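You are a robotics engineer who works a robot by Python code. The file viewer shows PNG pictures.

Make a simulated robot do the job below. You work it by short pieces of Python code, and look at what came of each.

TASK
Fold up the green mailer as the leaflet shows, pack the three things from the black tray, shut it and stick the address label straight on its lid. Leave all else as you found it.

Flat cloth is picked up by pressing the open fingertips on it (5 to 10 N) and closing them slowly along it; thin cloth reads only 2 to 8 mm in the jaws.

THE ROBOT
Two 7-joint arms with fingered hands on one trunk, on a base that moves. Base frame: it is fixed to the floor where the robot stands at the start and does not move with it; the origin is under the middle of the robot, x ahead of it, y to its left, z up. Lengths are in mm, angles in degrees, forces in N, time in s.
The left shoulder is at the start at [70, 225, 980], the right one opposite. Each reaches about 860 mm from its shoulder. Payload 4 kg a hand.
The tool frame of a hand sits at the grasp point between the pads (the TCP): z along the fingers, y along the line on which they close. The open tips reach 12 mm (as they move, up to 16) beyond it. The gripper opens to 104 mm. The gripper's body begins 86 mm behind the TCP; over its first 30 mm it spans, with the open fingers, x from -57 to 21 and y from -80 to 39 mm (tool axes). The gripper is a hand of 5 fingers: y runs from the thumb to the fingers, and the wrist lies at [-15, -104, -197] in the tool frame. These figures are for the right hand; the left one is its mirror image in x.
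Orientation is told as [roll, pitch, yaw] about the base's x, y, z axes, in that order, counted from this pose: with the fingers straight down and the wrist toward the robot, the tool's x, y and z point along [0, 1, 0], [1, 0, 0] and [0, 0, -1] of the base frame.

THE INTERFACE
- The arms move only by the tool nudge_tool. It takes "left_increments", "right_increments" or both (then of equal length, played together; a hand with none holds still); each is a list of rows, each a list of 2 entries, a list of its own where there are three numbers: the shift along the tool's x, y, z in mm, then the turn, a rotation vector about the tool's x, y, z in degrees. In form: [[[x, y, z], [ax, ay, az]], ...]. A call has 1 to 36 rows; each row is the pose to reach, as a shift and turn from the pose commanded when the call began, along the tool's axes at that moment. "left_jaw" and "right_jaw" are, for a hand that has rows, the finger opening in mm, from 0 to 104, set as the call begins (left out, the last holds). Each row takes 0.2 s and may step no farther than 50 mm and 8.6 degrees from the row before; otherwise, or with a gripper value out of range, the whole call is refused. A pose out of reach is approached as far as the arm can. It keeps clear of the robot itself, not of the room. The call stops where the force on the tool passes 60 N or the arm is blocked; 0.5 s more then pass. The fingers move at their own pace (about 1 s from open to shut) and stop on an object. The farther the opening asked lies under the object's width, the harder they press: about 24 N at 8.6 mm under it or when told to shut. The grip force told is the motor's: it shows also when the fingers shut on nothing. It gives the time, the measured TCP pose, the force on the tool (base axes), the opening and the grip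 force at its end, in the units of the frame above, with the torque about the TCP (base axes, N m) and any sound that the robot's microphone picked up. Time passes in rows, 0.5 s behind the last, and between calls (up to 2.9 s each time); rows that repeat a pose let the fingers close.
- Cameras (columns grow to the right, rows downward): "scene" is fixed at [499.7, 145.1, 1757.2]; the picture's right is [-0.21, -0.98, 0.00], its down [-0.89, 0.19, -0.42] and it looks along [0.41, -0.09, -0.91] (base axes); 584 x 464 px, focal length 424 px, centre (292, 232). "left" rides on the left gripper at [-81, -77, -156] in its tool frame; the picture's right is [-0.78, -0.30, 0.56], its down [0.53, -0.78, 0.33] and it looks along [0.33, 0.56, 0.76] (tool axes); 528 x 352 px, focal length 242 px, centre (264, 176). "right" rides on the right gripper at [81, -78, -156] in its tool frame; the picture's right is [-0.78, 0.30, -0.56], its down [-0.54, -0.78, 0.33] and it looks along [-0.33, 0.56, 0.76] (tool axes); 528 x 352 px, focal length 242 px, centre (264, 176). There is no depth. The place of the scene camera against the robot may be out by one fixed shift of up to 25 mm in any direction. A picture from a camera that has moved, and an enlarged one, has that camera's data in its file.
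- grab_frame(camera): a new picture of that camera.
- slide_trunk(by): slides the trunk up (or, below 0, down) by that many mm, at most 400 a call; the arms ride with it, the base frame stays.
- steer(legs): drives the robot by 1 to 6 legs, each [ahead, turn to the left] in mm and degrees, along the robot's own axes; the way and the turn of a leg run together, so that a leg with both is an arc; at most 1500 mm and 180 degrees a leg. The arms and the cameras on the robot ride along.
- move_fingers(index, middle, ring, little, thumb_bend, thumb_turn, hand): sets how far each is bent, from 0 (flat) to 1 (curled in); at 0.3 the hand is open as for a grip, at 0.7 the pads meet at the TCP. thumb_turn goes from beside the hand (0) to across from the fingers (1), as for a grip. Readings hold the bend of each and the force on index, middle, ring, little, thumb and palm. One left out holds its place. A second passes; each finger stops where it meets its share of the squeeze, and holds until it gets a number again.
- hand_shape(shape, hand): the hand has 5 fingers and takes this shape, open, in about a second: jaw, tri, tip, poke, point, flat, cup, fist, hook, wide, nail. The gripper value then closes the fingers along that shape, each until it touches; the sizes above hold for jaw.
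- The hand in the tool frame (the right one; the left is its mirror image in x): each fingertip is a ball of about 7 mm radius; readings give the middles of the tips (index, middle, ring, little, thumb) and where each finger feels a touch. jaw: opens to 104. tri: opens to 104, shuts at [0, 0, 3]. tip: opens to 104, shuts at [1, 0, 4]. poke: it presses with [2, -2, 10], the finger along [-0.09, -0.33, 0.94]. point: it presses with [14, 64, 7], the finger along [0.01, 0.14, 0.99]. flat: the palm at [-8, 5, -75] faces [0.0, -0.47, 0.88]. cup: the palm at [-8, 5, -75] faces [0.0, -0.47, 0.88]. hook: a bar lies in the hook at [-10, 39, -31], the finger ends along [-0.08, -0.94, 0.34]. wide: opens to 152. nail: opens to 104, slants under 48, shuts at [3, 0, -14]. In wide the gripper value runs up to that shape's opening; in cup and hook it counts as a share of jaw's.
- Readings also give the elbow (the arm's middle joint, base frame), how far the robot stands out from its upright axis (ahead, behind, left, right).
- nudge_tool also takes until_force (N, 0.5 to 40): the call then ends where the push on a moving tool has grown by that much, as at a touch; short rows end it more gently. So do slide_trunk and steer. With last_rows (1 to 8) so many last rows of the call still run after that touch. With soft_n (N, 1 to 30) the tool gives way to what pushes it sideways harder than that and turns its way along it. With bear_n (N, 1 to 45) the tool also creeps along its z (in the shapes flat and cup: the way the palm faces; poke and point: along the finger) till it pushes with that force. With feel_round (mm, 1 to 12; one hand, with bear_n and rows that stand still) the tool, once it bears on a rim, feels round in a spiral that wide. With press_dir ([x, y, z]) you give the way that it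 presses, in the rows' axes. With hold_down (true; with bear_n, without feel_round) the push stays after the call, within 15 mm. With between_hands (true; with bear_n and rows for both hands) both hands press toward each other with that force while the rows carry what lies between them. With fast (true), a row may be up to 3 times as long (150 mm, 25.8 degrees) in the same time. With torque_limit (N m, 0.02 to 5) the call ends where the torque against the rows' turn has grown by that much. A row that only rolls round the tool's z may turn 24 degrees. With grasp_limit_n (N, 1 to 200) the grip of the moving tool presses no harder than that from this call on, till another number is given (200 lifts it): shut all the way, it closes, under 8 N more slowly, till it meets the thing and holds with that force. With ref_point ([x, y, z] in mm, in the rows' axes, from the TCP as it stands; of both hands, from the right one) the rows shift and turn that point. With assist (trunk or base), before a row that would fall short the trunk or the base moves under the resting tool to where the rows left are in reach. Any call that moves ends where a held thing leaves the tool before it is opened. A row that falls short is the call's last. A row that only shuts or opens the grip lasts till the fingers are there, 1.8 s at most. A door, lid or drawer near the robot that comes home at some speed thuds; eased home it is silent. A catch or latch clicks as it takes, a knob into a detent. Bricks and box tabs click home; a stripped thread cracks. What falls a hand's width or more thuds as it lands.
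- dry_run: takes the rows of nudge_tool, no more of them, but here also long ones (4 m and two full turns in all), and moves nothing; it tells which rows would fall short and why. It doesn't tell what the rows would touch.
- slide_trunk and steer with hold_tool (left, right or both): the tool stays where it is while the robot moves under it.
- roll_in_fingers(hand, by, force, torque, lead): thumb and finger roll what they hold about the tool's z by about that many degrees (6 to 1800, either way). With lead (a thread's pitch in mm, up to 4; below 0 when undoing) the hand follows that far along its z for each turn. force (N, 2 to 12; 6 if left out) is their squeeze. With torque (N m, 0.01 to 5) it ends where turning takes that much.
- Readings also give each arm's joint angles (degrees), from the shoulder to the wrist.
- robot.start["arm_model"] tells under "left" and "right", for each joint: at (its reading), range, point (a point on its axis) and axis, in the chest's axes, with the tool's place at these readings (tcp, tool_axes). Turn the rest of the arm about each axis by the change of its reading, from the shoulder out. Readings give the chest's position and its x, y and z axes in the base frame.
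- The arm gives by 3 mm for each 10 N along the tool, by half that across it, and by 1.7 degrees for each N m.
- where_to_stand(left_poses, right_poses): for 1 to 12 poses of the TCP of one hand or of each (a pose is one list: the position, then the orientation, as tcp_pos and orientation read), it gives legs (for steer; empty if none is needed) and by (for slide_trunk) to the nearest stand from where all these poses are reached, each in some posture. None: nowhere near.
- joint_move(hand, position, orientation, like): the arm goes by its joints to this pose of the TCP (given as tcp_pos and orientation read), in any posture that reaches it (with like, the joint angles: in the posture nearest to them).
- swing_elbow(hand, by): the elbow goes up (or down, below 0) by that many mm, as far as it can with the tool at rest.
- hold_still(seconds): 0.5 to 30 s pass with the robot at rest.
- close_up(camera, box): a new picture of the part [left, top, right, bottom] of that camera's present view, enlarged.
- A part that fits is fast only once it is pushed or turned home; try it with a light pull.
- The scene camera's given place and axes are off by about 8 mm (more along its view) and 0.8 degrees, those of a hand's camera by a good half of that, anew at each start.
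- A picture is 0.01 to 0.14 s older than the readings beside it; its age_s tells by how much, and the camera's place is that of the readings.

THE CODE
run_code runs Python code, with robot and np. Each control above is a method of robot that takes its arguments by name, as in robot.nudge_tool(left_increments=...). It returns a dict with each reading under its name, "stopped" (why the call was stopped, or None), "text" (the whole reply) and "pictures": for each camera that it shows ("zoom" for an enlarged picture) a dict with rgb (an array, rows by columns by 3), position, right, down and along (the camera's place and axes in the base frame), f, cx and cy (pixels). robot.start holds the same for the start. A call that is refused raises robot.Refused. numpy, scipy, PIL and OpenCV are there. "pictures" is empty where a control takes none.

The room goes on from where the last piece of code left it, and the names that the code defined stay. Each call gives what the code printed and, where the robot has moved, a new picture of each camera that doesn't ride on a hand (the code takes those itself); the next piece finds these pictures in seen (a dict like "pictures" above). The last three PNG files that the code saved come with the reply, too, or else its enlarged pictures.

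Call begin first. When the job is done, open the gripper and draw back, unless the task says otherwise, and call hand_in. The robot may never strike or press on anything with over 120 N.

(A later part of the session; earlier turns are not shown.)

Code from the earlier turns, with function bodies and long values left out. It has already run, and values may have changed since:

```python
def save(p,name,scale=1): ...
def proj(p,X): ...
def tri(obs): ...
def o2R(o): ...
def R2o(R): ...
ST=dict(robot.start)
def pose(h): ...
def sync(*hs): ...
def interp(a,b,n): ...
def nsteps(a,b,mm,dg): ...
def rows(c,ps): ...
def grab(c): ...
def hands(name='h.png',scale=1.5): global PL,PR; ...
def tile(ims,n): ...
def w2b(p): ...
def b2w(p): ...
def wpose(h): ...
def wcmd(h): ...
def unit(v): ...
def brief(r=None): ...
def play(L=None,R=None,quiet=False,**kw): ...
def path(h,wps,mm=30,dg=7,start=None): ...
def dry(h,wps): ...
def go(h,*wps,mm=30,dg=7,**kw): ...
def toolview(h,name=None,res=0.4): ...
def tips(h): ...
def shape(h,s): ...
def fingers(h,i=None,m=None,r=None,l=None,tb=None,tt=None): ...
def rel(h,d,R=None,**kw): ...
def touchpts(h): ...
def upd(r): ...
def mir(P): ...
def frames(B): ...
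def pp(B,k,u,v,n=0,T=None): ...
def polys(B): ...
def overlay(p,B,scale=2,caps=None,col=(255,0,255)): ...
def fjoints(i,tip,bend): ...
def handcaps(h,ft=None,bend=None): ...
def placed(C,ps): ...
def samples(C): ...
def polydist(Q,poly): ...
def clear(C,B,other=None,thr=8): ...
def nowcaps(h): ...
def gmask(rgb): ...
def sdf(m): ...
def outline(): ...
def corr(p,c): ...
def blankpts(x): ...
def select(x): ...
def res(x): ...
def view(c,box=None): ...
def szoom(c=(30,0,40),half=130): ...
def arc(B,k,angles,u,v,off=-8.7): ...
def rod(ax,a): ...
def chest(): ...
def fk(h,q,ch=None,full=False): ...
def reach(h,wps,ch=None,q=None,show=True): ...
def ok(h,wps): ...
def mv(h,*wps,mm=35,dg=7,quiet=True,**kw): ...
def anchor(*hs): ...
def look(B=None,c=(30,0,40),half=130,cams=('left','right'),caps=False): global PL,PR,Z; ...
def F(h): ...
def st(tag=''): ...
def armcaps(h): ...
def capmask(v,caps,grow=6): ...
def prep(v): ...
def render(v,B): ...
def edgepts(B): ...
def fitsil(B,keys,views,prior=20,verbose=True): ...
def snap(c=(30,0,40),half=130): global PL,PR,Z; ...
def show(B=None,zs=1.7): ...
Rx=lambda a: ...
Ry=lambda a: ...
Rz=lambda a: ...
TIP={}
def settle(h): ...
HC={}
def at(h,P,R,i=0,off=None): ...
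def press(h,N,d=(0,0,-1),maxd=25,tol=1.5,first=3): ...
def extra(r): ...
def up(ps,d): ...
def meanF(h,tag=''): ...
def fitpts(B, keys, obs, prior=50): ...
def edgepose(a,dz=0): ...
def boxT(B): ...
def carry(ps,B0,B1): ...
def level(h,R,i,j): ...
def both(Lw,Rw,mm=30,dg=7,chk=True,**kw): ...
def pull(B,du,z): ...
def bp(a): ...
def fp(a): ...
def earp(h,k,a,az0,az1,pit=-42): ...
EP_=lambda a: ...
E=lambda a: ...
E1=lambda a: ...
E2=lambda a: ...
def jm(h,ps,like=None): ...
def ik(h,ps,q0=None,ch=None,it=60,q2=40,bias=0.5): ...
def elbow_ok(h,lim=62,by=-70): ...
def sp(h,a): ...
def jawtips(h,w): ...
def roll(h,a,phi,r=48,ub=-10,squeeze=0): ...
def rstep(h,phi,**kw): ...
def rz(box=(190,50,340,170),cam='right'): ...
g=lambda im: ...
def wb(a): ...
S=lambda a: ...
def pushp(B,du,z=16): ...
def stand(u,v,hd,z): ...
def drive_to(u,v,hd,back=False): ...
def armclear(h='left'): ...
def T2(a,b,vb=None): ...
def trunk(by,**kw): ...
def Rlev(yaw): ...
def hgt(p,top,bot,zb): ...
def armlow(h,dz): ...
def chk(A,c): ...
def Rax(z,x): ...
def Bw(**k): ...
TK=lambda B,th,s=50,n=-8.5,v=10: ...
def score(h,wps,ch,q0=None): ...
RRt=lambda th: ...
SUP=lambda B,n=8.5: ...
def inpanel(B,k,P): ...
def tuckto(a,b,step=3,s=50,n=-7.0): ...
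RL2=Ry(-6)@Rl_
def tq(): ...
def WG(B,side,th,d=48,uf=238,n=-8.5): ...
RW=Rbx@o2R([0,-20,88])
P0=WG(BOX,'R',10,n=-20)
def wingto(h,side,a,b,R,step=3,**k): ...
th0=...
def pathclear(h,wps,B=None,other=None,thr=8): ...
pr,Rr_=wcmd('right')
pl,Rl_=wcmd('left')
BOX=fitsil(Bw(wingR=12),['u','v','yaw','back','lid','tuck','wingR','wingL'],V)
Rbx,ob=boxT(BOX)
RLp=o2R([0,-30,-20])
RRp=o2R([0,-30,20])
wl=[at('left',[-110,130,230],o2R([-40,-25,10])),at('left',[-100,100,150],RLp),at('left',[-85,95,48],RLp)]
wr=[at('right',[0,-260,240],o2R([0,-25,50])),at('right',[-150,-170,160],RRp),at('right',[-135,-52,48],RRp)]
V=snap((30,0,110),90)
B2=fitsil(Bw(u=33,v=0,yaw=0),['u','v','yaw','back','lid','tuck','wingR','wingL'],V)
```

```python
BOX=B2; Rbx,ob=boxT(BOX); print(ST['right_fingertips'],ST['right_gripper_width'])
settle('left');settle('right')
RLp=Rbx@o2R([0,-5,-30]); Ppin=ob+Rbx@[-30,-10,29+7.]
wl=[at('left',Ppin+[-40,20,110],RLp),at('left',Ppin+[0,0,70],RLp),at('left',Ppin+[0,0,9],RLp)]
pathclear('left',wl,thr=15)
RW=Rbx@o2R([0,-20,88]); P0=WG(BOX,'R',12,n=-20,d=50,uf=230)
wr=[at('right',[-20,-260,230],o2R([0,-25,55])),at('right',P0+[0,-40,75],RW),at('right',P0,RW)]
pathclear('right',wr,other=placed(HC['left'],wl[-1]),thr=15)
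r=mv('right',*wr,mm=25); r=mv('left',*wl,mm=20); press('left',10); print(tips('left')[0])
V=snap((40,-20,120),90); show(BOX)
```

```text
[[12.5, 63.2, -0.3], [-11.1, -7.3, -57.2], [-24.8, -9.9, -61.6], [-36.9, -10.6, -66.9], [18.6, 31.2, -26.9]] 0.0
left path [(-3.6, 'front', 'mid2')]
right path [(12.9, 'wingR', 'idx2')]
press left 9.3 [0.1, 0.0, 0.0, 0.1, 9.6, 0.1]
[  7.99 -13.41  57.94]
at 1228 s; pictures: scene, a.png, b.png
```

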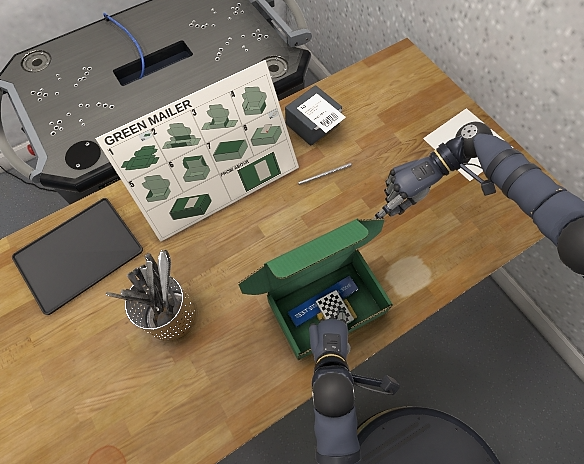

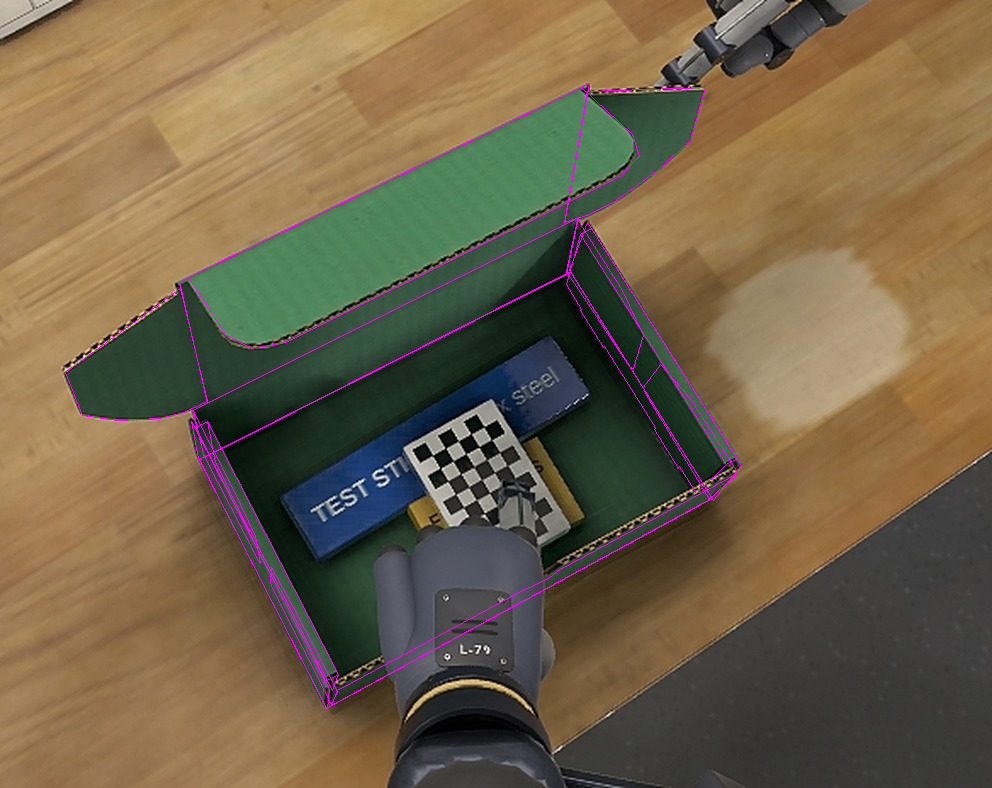

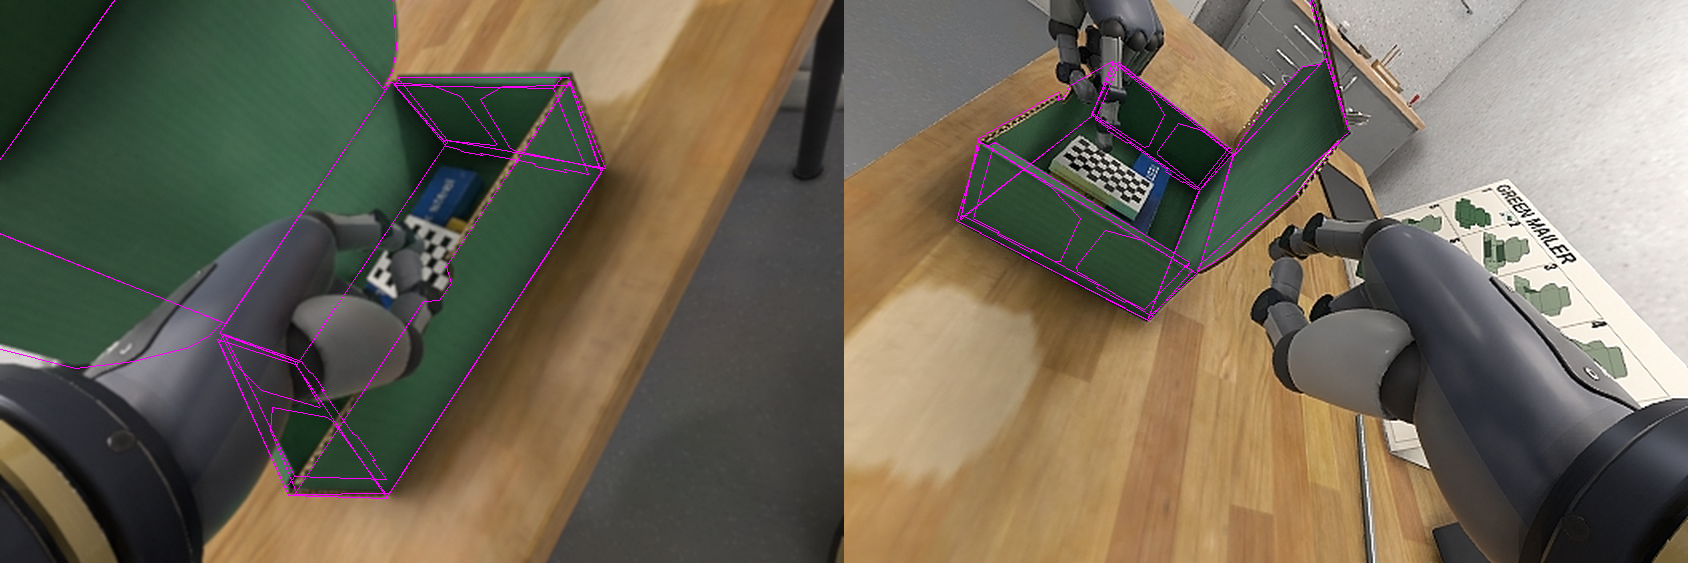

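```python
brief(); print(TIP['left'],np.array(ST['left_fingertips']),ST.get('left_touch'),ST['left_bend']); print(tips('left').round(1)); print(wcmd('left')[0],wpose('left')[0], wl[-1][0])
print([np.round(Rbx.T@(t-ob),1) for t in tips('left')])
save(view('right',[120,0,260,130]),'a.png',1.5)
```

```text
L p=[-36.3  33.   50.8] o=[ -0.5  -6.2 -34.4] F=[-3.8  0.9  9.6] ff=[0.1, 0.0, 0.0, 0.1, 9.6, 0.1] w=0.2 q=[  4  12 -22 107  19 -63  -7]
R p=[ 128.3 -233.   133.5] o=[ -0.1 -20.1  83.4] F=[-0.2  0.4 -0.5] ff=[0.0, 0.0, 0.0, 0.0, 0.0, 0.0] w=0.0 q=[  67   15  -50   11  111  -83 -104]
[[-13.3  63.2  -0.2]
 [  9.5  -6.7 -56.8]
 [ 24.9  -8.6 -63.1]
 [ 36.4  -9.4 -67.1]
 [-18.   30.9 -27.3]] [[-13.3  63.2  -0.2]
 [  9.5  -6.7 -56.8]
 [ 24.9  -8.6 -63.1]
 [ 36.4  -9.4 -67.1]
 [-18.5  31.2 -27.2]] [None, None, None, None, [-15.7, 14.1, -19.8]] [0.28, 1.0, 1.0, 1.0, 0.99, 0.87]
[[  8.  -13.4  57.9]
 [-41.2  48.5 106.5]
 [-34.6  62.7 112.4]
 [-29.1  72.9 116.2]
 [-23.5   2.1  81.4]]
[-34.1   32.98  49.17] [-36.32  33.04  50.8 ] [-35.4   34.77  39.29]
[array([-30.9, -11.7,  57.9]), array([-84.7,  46.2, 106.5]), array([-79.2,  60.9, 112.4]), array([-74.5,  71.5, 116.2]), array([-63.5,   1.4,  81.4])]
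at 1228 s; pictures: a.png
```

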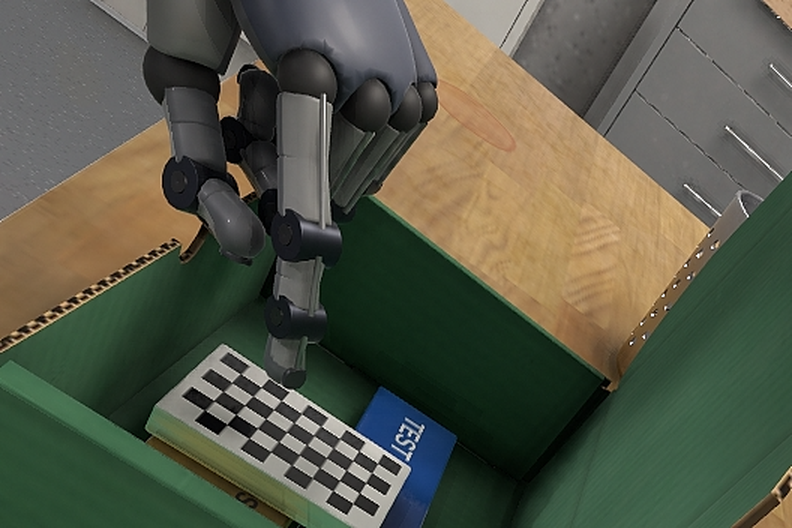

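```python
r=rel('left',[-2,0.5,0],mm=1,quiet=True); meanF('left','pin')
r=go('right',at('right',WG(BOX,'R',12,d=50,uf=230),RW),mm=4,quiet=True)
th0=12
for t in(30,55):
    r=wingto('right','R',th0,t,RW,d=52,uf=230); th0=t; meanF('right',t)
    if r['stopped']: brief(r); break
V=snap((40,-20,120),90); B2=fitsil(Bw(wingR=40,lid=6),['u','v','yaw','back','lid','tuck','wingR'],V); show(B2)
print(inpanel(B2,'wingR',tips('right')[0])+[0,106.9,0])
```

```text
pin | L F [ 0.4 -0.3  8.9] [0.0, 0.1, 0.1, 0.0, 9.3, 0.1] | R F [ 0.  -0.   0.2] [0.1, 0.0, 0.0, 0.0, 0.0, 0.1]
30 | L F [ 1.   0.8 10. ] [0.1, 0.0, 0.0, 0.0, 10.2, 0.0] | R F [ 0.9 -0.9 -0.4] [1.4, 0.0, 0.0, 0.0, 0.1, 0.1]
55 | L F [ 0.1  1.3 10. ] [0.0, 0.1, 0.0, 0.0, 10.3, 0.0] | R F [ 1.5 -2.8 -0.3] [2.7, 0.0, 0.0, 0.1, 0.1, 0.1]
{'u': 39.7, 'v': -4.3, 'yaw': -4.3, 'back': 88.5, 'lid': 8.4, 'tuck': 62.6, 'wingR': 39.3} res 0.52 [273, 160, 300]
[233.03 -41.73 -11.22]
at 1237 s; pictures: scene, a.png, b.png
```

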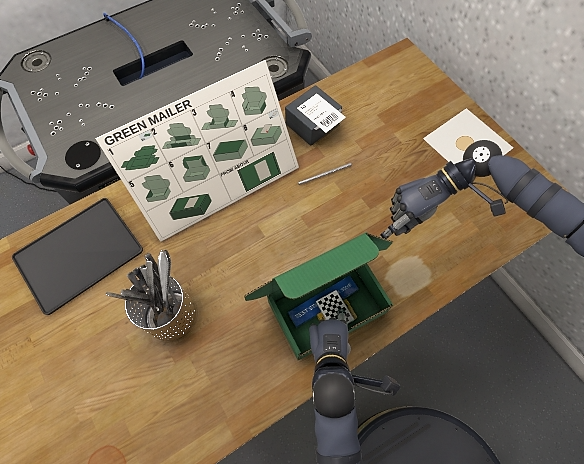

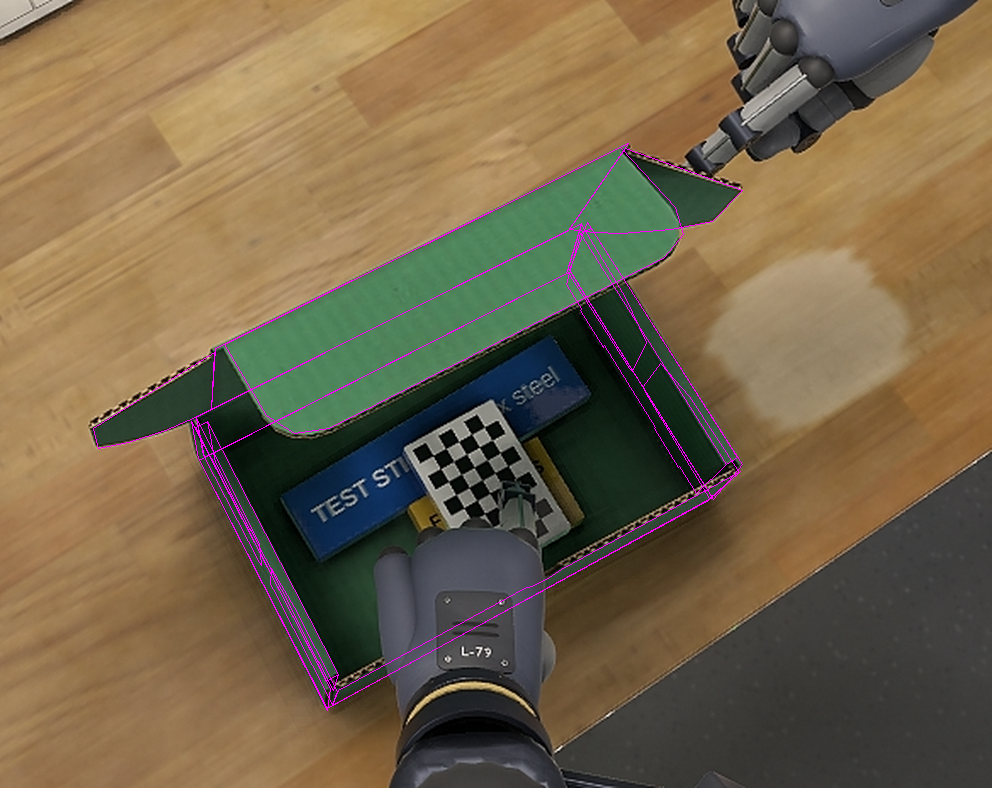

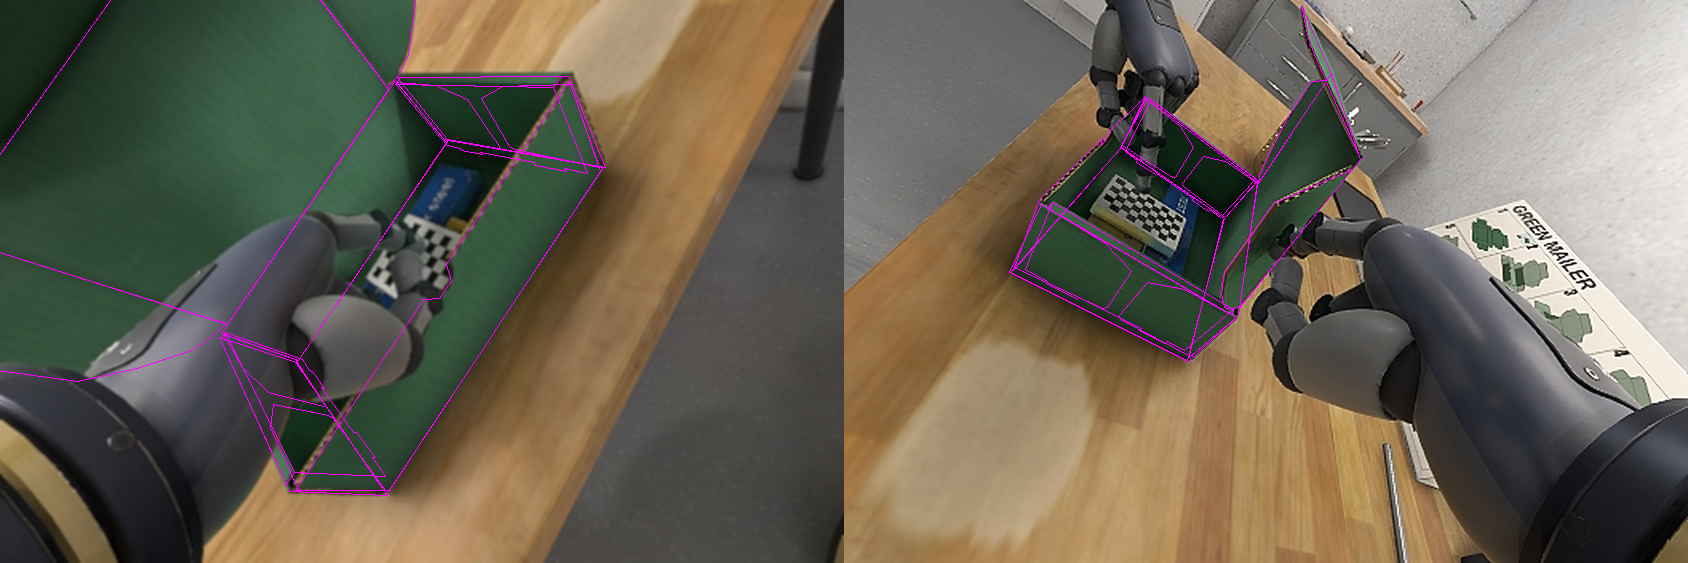

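```python
B0=dict(BOX)
def wingto2(h,side,Ba,Bb,a,b,R,da=44,db=48,uf=232,n=-8.0,step=3):
    k=max(1,int(abs(b-a)/step));L=[]
    for f in np.linspace(0,1,k+1)[1:]:
        Bc={**Ba,**{q:Ba[q]+(Bb[q]-Ba[q])*f for q in('back','lid')}}
        L.append(at(h,WG(Bc,side,a+(b-a)*f,d=da+(db-da)*f,uf=uf,n=n),R))
    return play(**{h[0].upper():L},quiet=True)
B3={**B2,'lid':6};B4={**B2,'back':87.5,'lid':4}
r=wingto2('right','R',B2,B3,44,60,RW,42,44,n=-10); meanF('right',60)
r=wingto2('right','R',B3,B4,60,76,RW,44,46,n=-8.5); meanF('right',76)
V=snap((40,-20,120),90); B2=fitsil({**B4,'wingR':72},['u','v','yaw','back','lid','tuck','wingR'],V); show(B2)
print(inpanel(B2,'wingR',tips('right')[0])+[0,106.9,0])
```

```text
60 | L F [-0.2  1.2 10. ] [0.1, 0.1, 0.1, 0.0, 9.9, 0.0] | R F [ 1.7 -2.4 -0.3] [2.8, 0.0, 0.0, 0.0, 0.1, 0.1]
76 | L F [-0.8  0.9 10. ] [0.0, 0.0, 0.0, 0.0, 9.9, 0.1] | R F [ 1.4 -2.5 -0.5] [2.6, 0.1, 0.0, 0.0, 0.0, 0.1]
{'u': 39.8, 'v': -4.2, 'yaw': -4.4, 'back': 90.7, 'lid': 8.0, 'tuck': 60.0, 'wingR': 73.3} res 0.57 [274, 147, 289]
[233.24 -35.49 -10.73]
at 1241 s; pictures: scene, a.png, b.png
```

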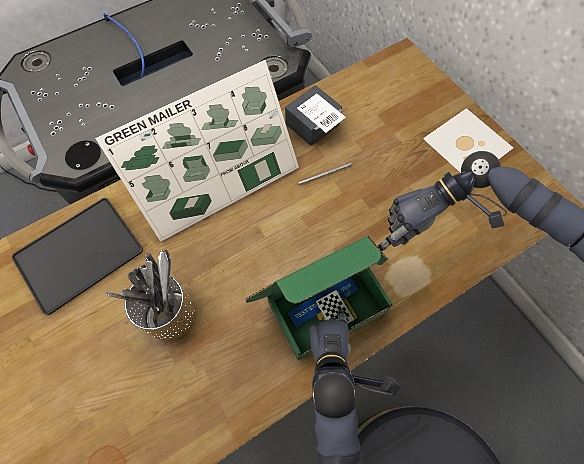

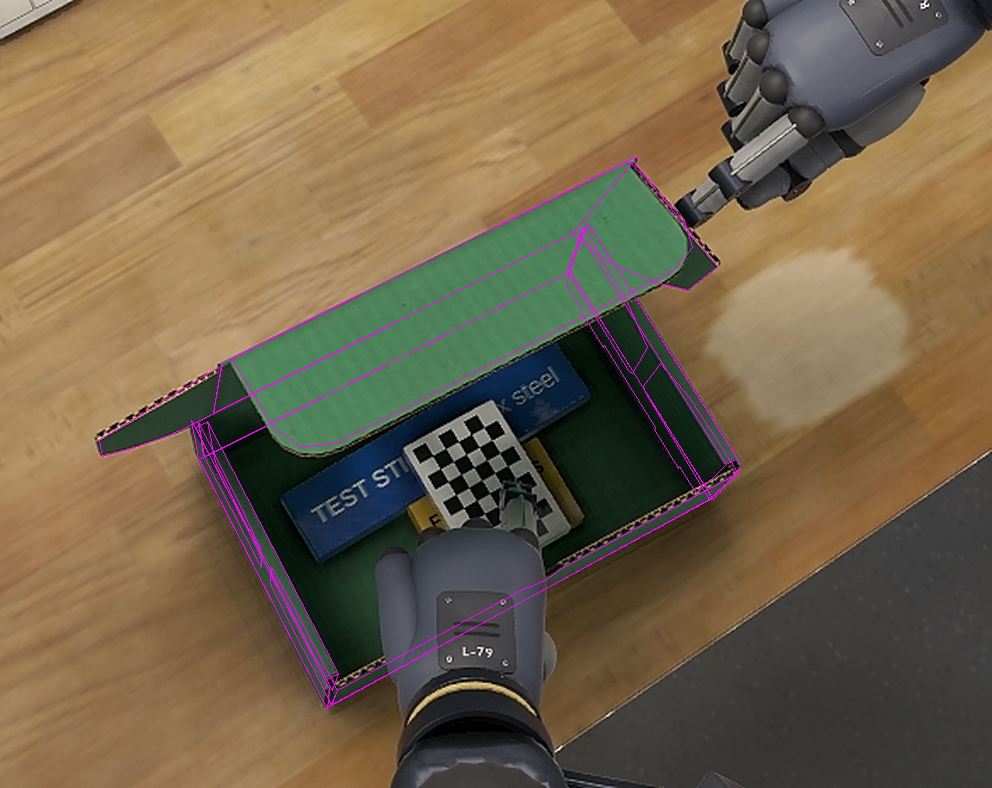

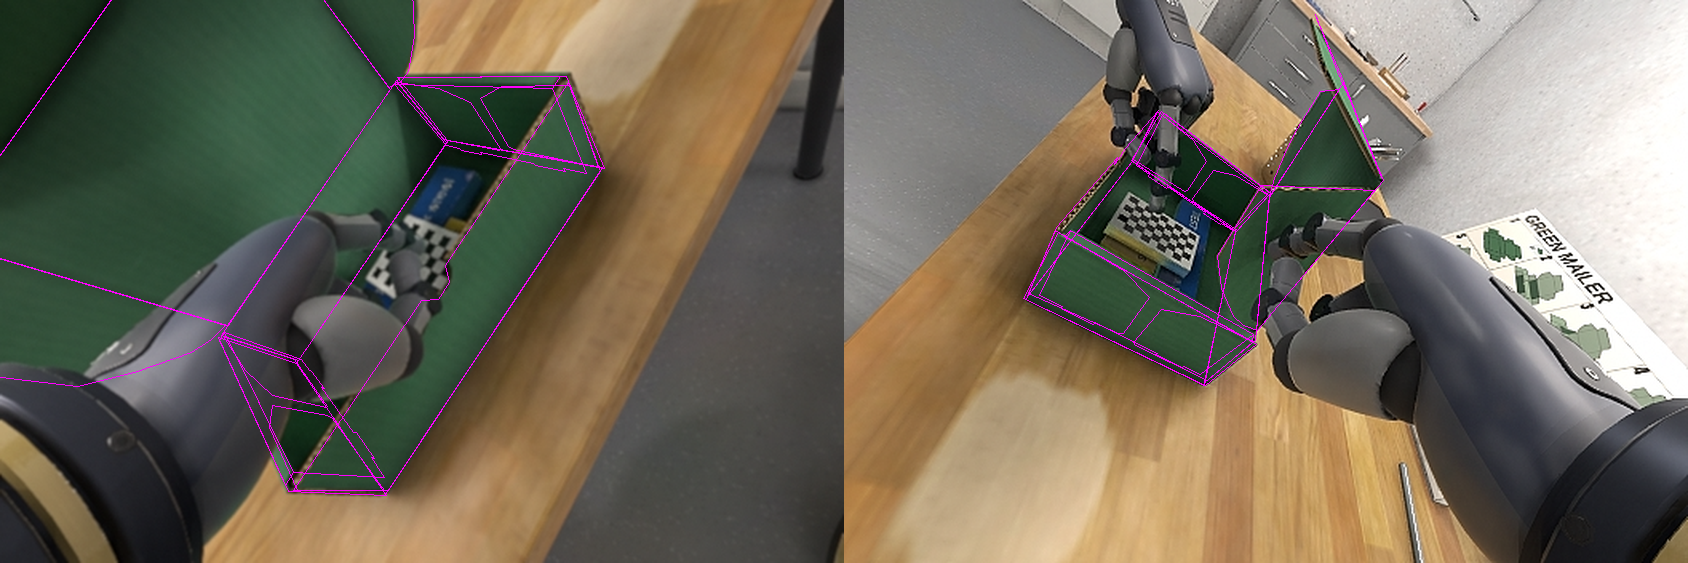

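```python
B3={**B2,'back':89,'lid':6}
r=wingto2('right','R',B2,B3,76,91,RW,36,38,n=-9.5); meanF('right',91)
V=snap((40,-20,120),90); B4=fitsil({**B3,'wingR':89},['back','lid','tuck','wingR'],V)
print(inpanel(B4,'wingR',tips('right')[0])+[0,106.9,0])
pr,Rr_=wcmd('right')
r=mv('right',(pr+[8,-12,0],Rr_),(pr+[12,-45,0],Rr_),mm=5)
V=snap((40,-20,120),90); BOX=fitsil({**B0,'wingR':68,'lid':1,'back':87},['u','v','yaw','back','lid','tuck','wingR','wingL'],V); show(BOX)
```

```text
91 | L F [-0.   0.9  9.9] [0.1, 0.0, 0.0, 0.0, 9.8, 0.0] | R F [ 0.9 -2.5  0.1] [2.1, 0.0, 0.0, 0.0, 0.0, 0.0]
{'back': 90.4, 'lid': 7.3, 'tuck': 60.8, 'wingR': 87.0} res 0.67 [260, 159, 276]
[232.89 -35.71  -9.24]
{'u': 39.4, 'v': -4.3, 'yaw': -4.3, 'back': 109.2, 'lid': 175.4, 'tuck': -157.6, 'wingR': -0.4, 'wingL': -81.9} res 0.77 [252, 187, 213]
at 1246 s; pictures: scene, a.png, b.png
```

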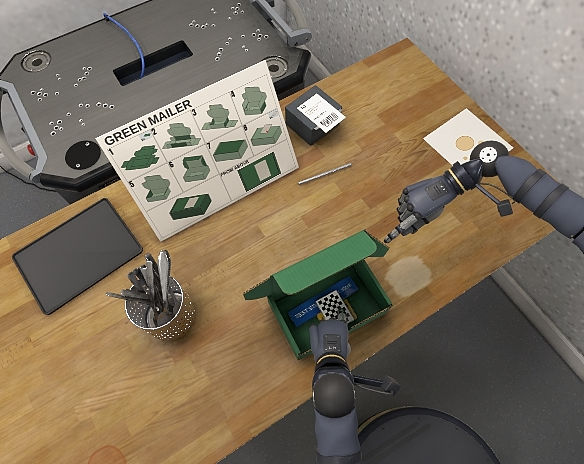

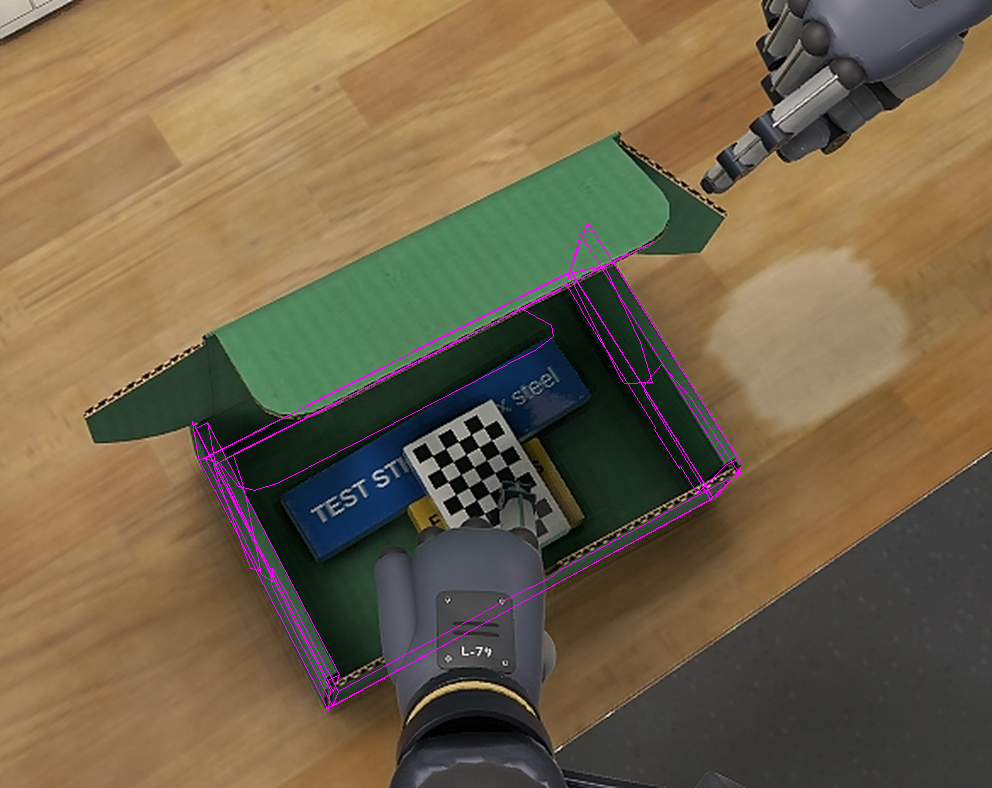

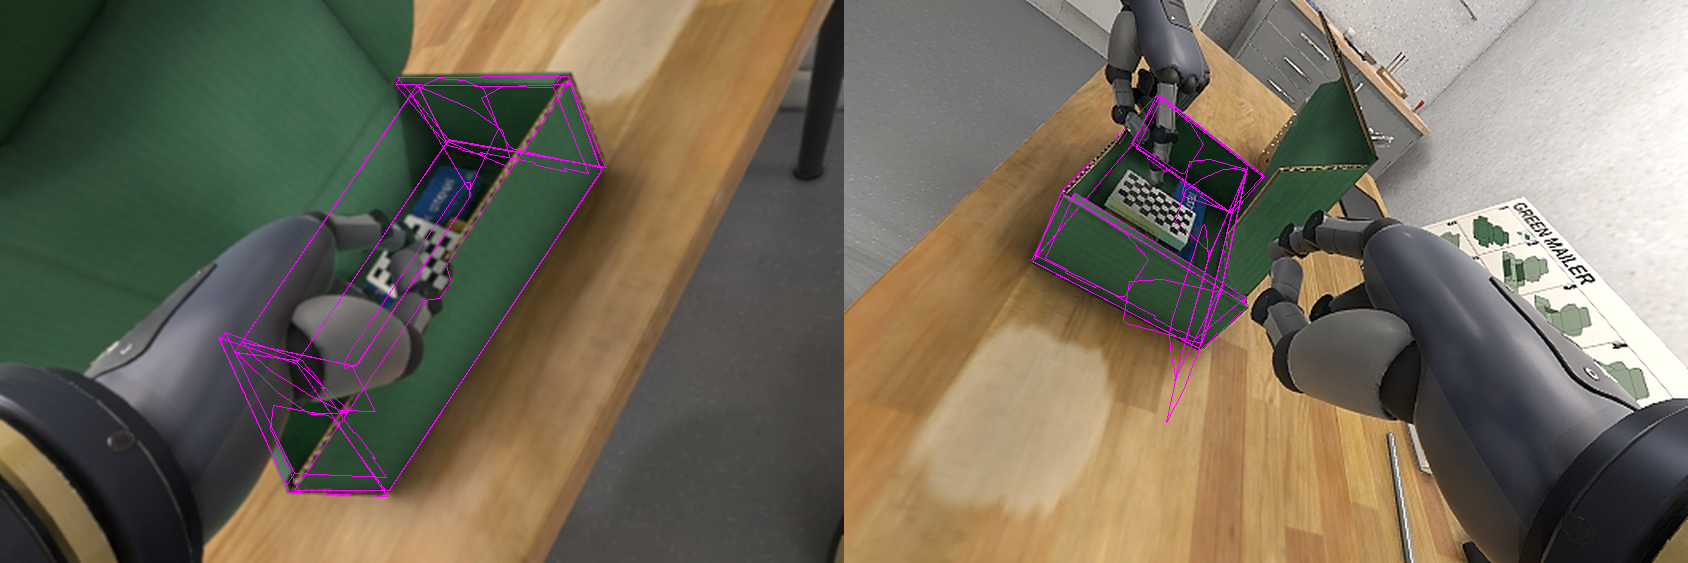

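```python
def fit2(B,keys,V,lim=25):
    B1=fitsil(B,keys,V,prior=4,verbose=False)
    if max(abs(B1[k]-B.get(k,0)) for k in keys)>lim: print('diverged',{k:B1[k] for k in keys}); return B
    return fitsil(B1,keys,V,prior=6)
BOX=fit2({**B0,'wingR':63,'lid':4,'back':89,'tuck':64},['u','v','yaw','back','lid','tuck','wingR','wingL'],V); show(BOX)
```

```text
diverged {'u': 39.5, 'v': -4.3, 'yaw': -4.3, 'back': 90.0, 'lid': 3.3, 'tuck': 195.1, 'wingR': 60.0, 'wingL': 2.2}
at 1246 s; pictures: a.png, b.png
```

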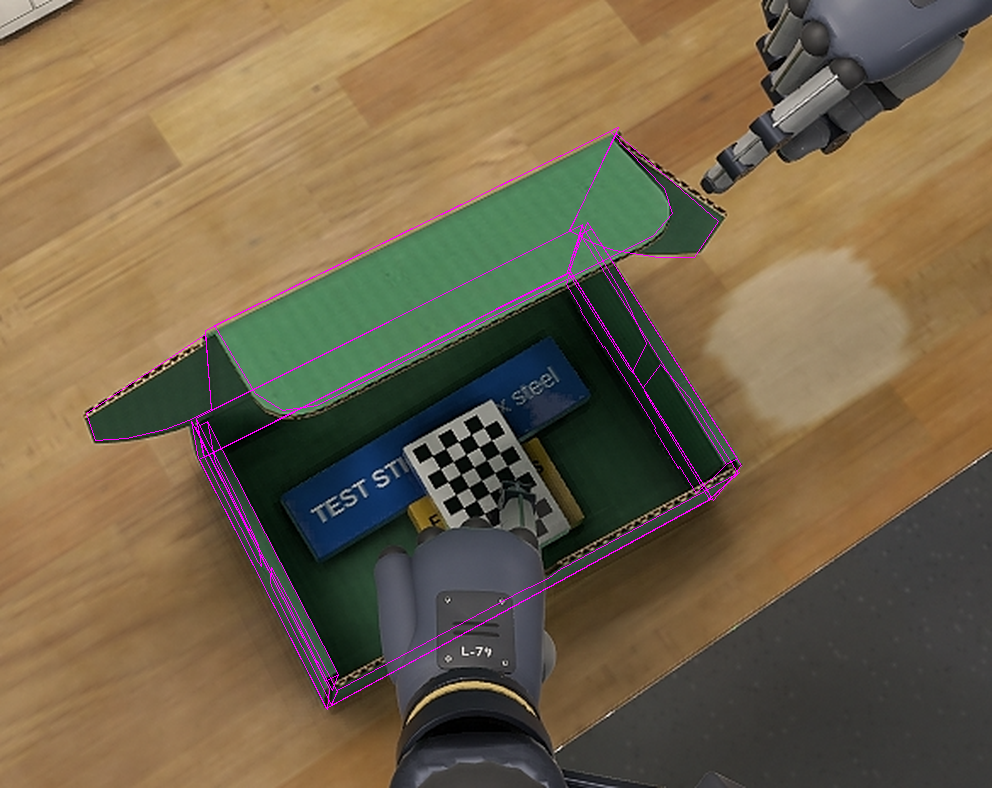

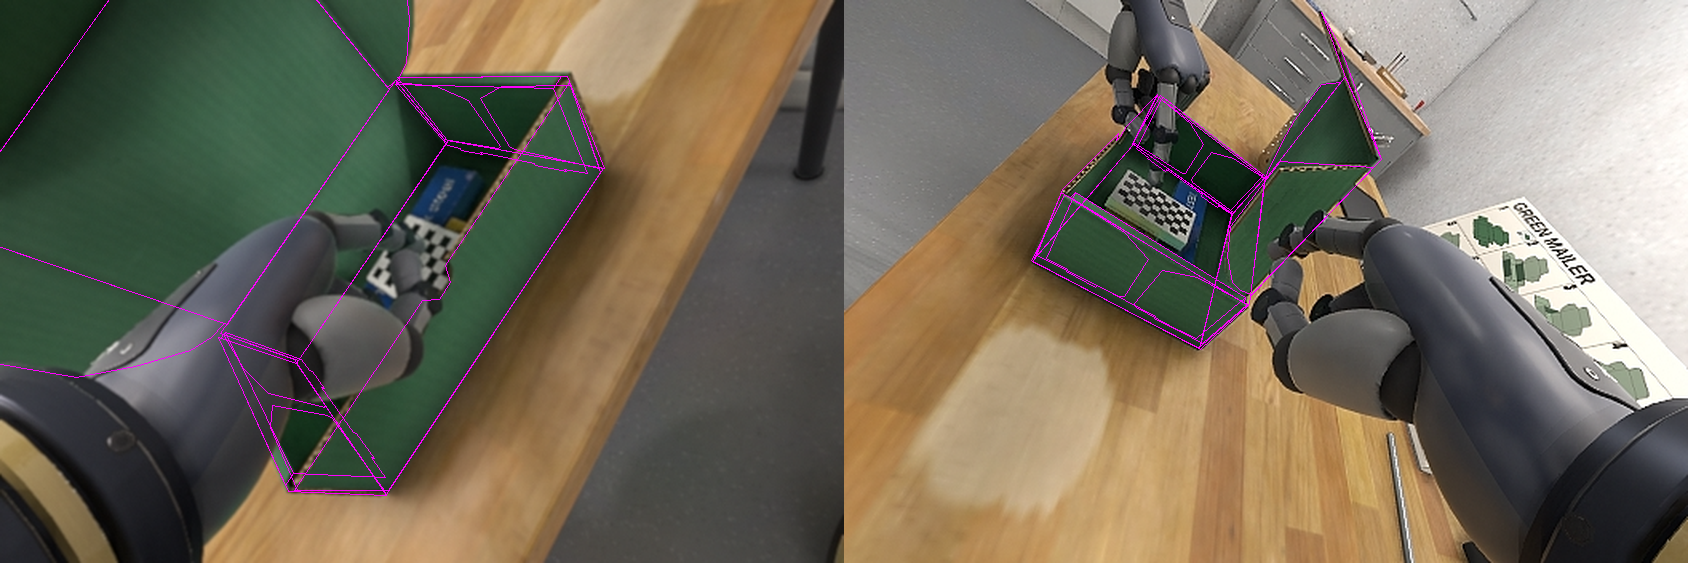

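```python
BOX={**B0,'u':39.5,'v':-4.3,'yaw':-4.3,'back':89.5,'lid':4.2,'tuck':64,'wingR':61,'wingL':2}; Rbx,ob=boxT(BOX)
def mirror(ps):
    M=np.diag([1,-1,1.]);p,R=ps; return (ob+Rbx@M@Rbx.T@(p-ob),Rbx@M@Rbx.T@R@np.diag([-1,1,1.]))
def smv(h,*wps,other=None,B=None,need=2,**kw):
    c=pathclear(h,wps,B,other,thr=12)
    if c<need: raise RuntimeError('path too close')
    return mv(h,*wps,**kw)
pinL=wpose('left'); pinR=mirror(pinL)
r=rel('left',[0,0,25],mm=5,quiet=True); settle('left'); settle('right')
RWL=Rbx@o2R([0,-20,-88]); P0=WG(BOX,'L',2,n=-20,d=50,uf=230)
wl=[up(pinL,60) if False else (pinL[0]+[-30,10,70],pinL[1]),at('left',[-20,200,230],o2R([0,-20,-60])),at('left',P0+[-10,25,85],RWL),at('left',P0+[0,0,50],RWL),at('left',P0,RWL)]
print(score('left',wl,chest(),ST['left_joint angles']))
smv('left',*wl,mm=25); armlow('left',0)
pr,Rr_=wcmd('right')
wr=[(pr+[-30,-40,30],Rr_),(pinR[0]+[-60,-90,110],Rbx@o2R([0,-10,45])),(pinR[0]+[0,0,50],pinR[1]),(pinR[0]+[0,0,14],pinR[1])]
smv('right',*wr,other=nowcaps('left'),mm=22,need=0); press('right',10,maxd=20); brief()
V=snap((40,20,120),90); show(BOX)
```

```text
[(0, 22, 4, 40), (0, 38, 6, 42), (9, 5, 4, 24), (18, 5, 4, 21), (31, 2, 4, 19)]
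left path [(9.5, 'obst:handles', 'flange'), (11.5, 'wingL', 'idx3'), (20.2, 'obst:handles', 'lit3')]
DRY left left hand would fall short: row 3, 4, 5 (row 3: the arm is stretched; short by 7.0 mm and 1.0 degrees; the last pose is in reach with the trunk moved by -200.0 mm; with assist the robot looks for a place from which the rows are in reach)
Traceback (most recent call last):
  File "code143", line 14, in <module>
    smv('left',*wl,mm=25); armlow('left',0)
    ~~~^^^^^^^^^^^^^^^^^^
  File "code143", line 8, in smv
    return mv(h,*wps,**kw)
  File "code22", line 8, in mv
    if not ok(h,wps): raise RuntimeError('not reachable')
                      ^^^^^^^^^^^^^^^^^^^^^^^^^^^^^^^^^^^
RuntimeError: not reachable
at 1248 s; pictures: scene
```

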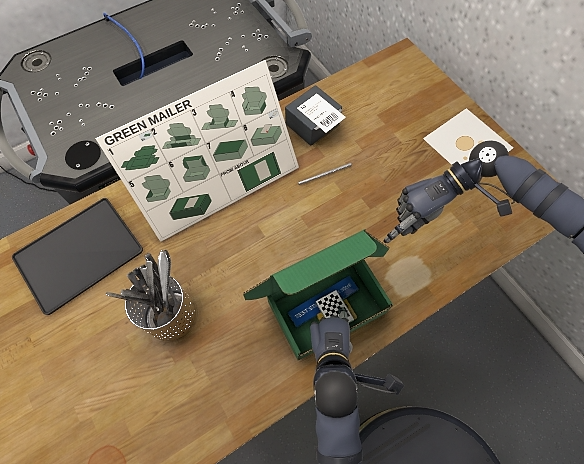

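```python
cp,cR=chest()
for fw in(0,70):
 for o in[(0,0,-50),(0,5,-35),(0,-5,-60),(8,-10,-60),(-8,-10,-60),(0,5,-20),(0,-10,-70)]:
    R=Rbx@o2R(o);out=[]
    for th,ld in((2,4),(40,9),(90,8)):
        Bc=Bw(wingL=th,lid=ld)
        c=clear(placed(HC['left'],at('left',WG(Bc,'L',th,d=48,uf=240),R)),Bc,thr=25); c=[x for x in c if not(x[0]=='wingL' and x[1]=='idx3' and x[2]>-0.3)]; out.append(sorted(c,key=lambda x:x[2])[:2])
    print(fw,o,out if fw==0 else '',score('left',[at('left',WG(BOX,'L',t,uf=240),R) for t in(0,90)],(cp+[fw,0,0],cR),ST['left_joint angles']))
```

```text
0 (0, 0, -50) [[('wingL', 'idx2', -2.1)], [], [('tuck', 'idx1', 24.8)]] [(0, 45, 6, 41), (0, 44, 6, 42)]
0 (0, 5, -35) [[('wingL', 'idx2', -1.8)], [], [('wingL', 'idx2', -0.4), ('tuck', 'idx1', 19.0)]] [(0, 43, 6, 41), (0, 40, 6, 42)]
0 (0, -5, -60) [[('wingL', 'idx2', -2.3)], [], []] [(0, 45, 6, 40), (0, 45, 6, 41)]
0 (8, -10, -60) [[('wingL', 'idx2', -6.0)], [('wingL', 'idx2', -0.5)], []] [(0, 52, 6, 40), (0, 49, 4, 41)]
0 (-8, -10, -60) [[('wingL', 'idx2', -0.6), ('obst:handles', 'lit2', 38.8)], [], []] [(0, 43, 6, 38), (0, 45, 6, 41)]
0 (0, 5, -20) [[('wingL', 'idx2', -2.6)], [], [('wingL', 'idx2', -0.6), ('tuck', 'idx1', 17.5)]] [(0, 42, 6, 42), (0, 35, 4, 43)]
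0 (0, -10, -70) [[('wingL', 'idx2', -1.9), ('obst:handles', 'lit2', 39.3)], [], []] [(0, 42, 6, 38), (0, 44, 6, 41)]
70 (0, 0, -50)  [(0, 39, 6, 42), (0, 33, 4, 42)]
70 (0, 5, -35)  [(0, 37, 6, 43), (0, 26, 4, 43)]
70 (0, -5, -60)  [(0, 40, 6, 42), (0, 39, 4, 42)]
70 (8, -10, -60)  [(0, 47, 6, 41), (0, 34, 4, 41)]
70 (-8, -10, -60)  [(0, 39, 6, 42), (0, 41, 6, 42)]
70 (0, 5, -20)  [(0, 32, 4, 43), (0, 20, 4, 44)]
70 (0, -10, -70)  [(0, 39, 6, 42), (0, 40, 6, 42)]
at 1248 s; pictures: none, as the robot has not moved
```

```python
RWL=Rbx@o2R([-4,-5,-58]); P0=WG(BOX,'L',2,n=-22,d=50,uf=238)
wl=[(pinL[0]+[-30,10,70],pinL[1]),at('left',[-10,180,240],o2R([0,-10,-50])),at('left',P0+[-10,15,85],RWL),at('left',P0+[0,0,50],RWL),at('left',P0,RWL)]
smv('left',*wl,mm=25); armlow('left',0)
pr,Rr_=wcmd('right')
wr=[(pr+[-30,-40,30],Rr_),(pinR[0]+[-60,-90,110],Rbx@o2R([0,-10,45])),(pinR[0]+[0,0,50],pinR[1]),(pinR[0]+[0,0,16],pinR[1])]
smv('right',*wr,other=nowcaps('left'),mm=22,need=0); press('right',10,maxd=22); brief()
V=snap((40,20,120),90); show(BOX)
```

```text
left path [(8.7, 'wingL', 'th3')]
left elbow [-215.  329.  295.] [('lid', 'idx3', 43.5), ('wingL', 'th3', 4.6), ('obst:handles', 'lit2', 37.5)]
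right path []
press right 10.1 [0.1, 0.1, 0.0, 0.0, 9.6, 0.0]
L p=[121.2 206.4 156.7] o=[ -3.9  -3.6 -62.2] F=[-0.1 -0.6 -0.1] ff=[0.0, 0.1, 0.0, 0.1, 0.0, 0.1] w=0.2 q=[ 44  27 -16  62  68 -83 -56]
R p=[-40.3 -30.9  50.2] o=[ 1.  -6.6 25.3] F=[-1.7 -0.2  9.9] ff=[0.1, 0.1, 0.0, 0.0, 9.6, 0.0] w=96.0 q=[ 26  20 -60 101   8 -60  38]
at 1266 s; pictures: scene, a.png, b.png
```

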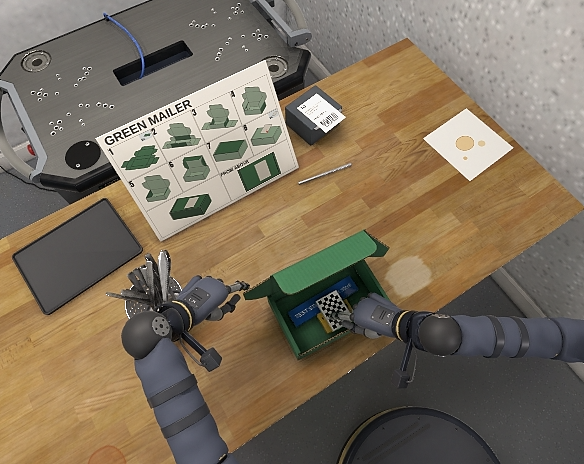

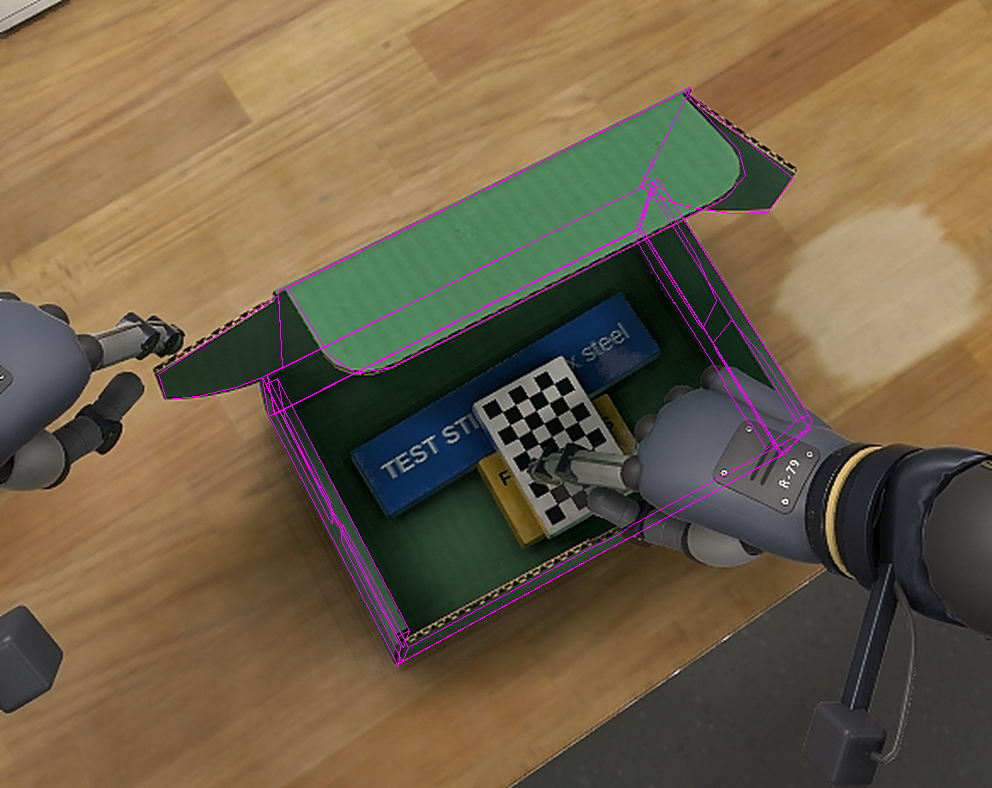

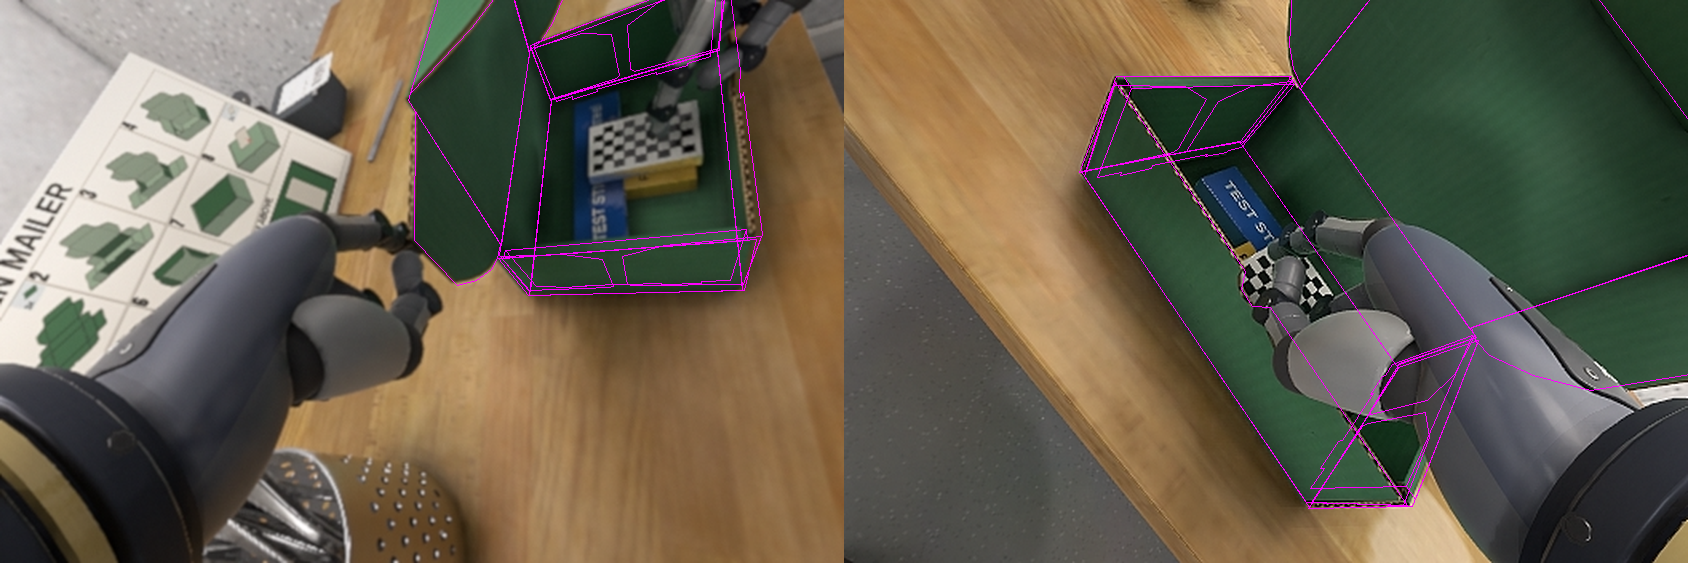

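```python
r=go('left',at('left',WG(BOX,'L',2,d=50,uf=236,n=-10),RWL),mm=4,quiet=True)
Ba=dict(BOX);Bb={**BOX,'back':90.5,'lid':9}
r=wingto2('left','L',Ba,Bb,2,25,RWL,50,48,uf=236,n=-9); meanF('left',25)
r=wingto2('left','L',Bb,Bb,25,55,RWL,48,47,uf=236,n=-9); meanF('left',55)
V=snap((40,20,120),90); B2=fit2({**Bb,'wingL':52},['u','v','yaw','back','lid','wingL'],V); show(B2)
print(inpanel(B2,'wingL',tips('left')[0])-[0,106.9,0])
```

```text
25 | L F [2.3 0.8 0. ] [2.2, 0.0, 0.1, 0.1, 0.0, 0.0] | R F [-1.9 -0.4 10.5] [0.0, 0.0, 0.1, 0.1, 10.3, 0.0]
55 | L F [ 2.3  1.9 -0.1] [2.6, 0.0, 0.0, 0.1, 0.0, 0.1] | R F [-2.8 -1.9  9.6] [0.0, 0.0, 0.0, 0.1, 9.4, 0.0]
{'u': 39.4, 'v': -3.8, 'yaw': -4.4, 'back': 89.9, 'lid': 12.6, 'wingL': 54.3} res 0.47 [262, 201, 168]
[232.68  41.45  -8.09]
at 1274 s; pictures: scene, a.png, b.png
```

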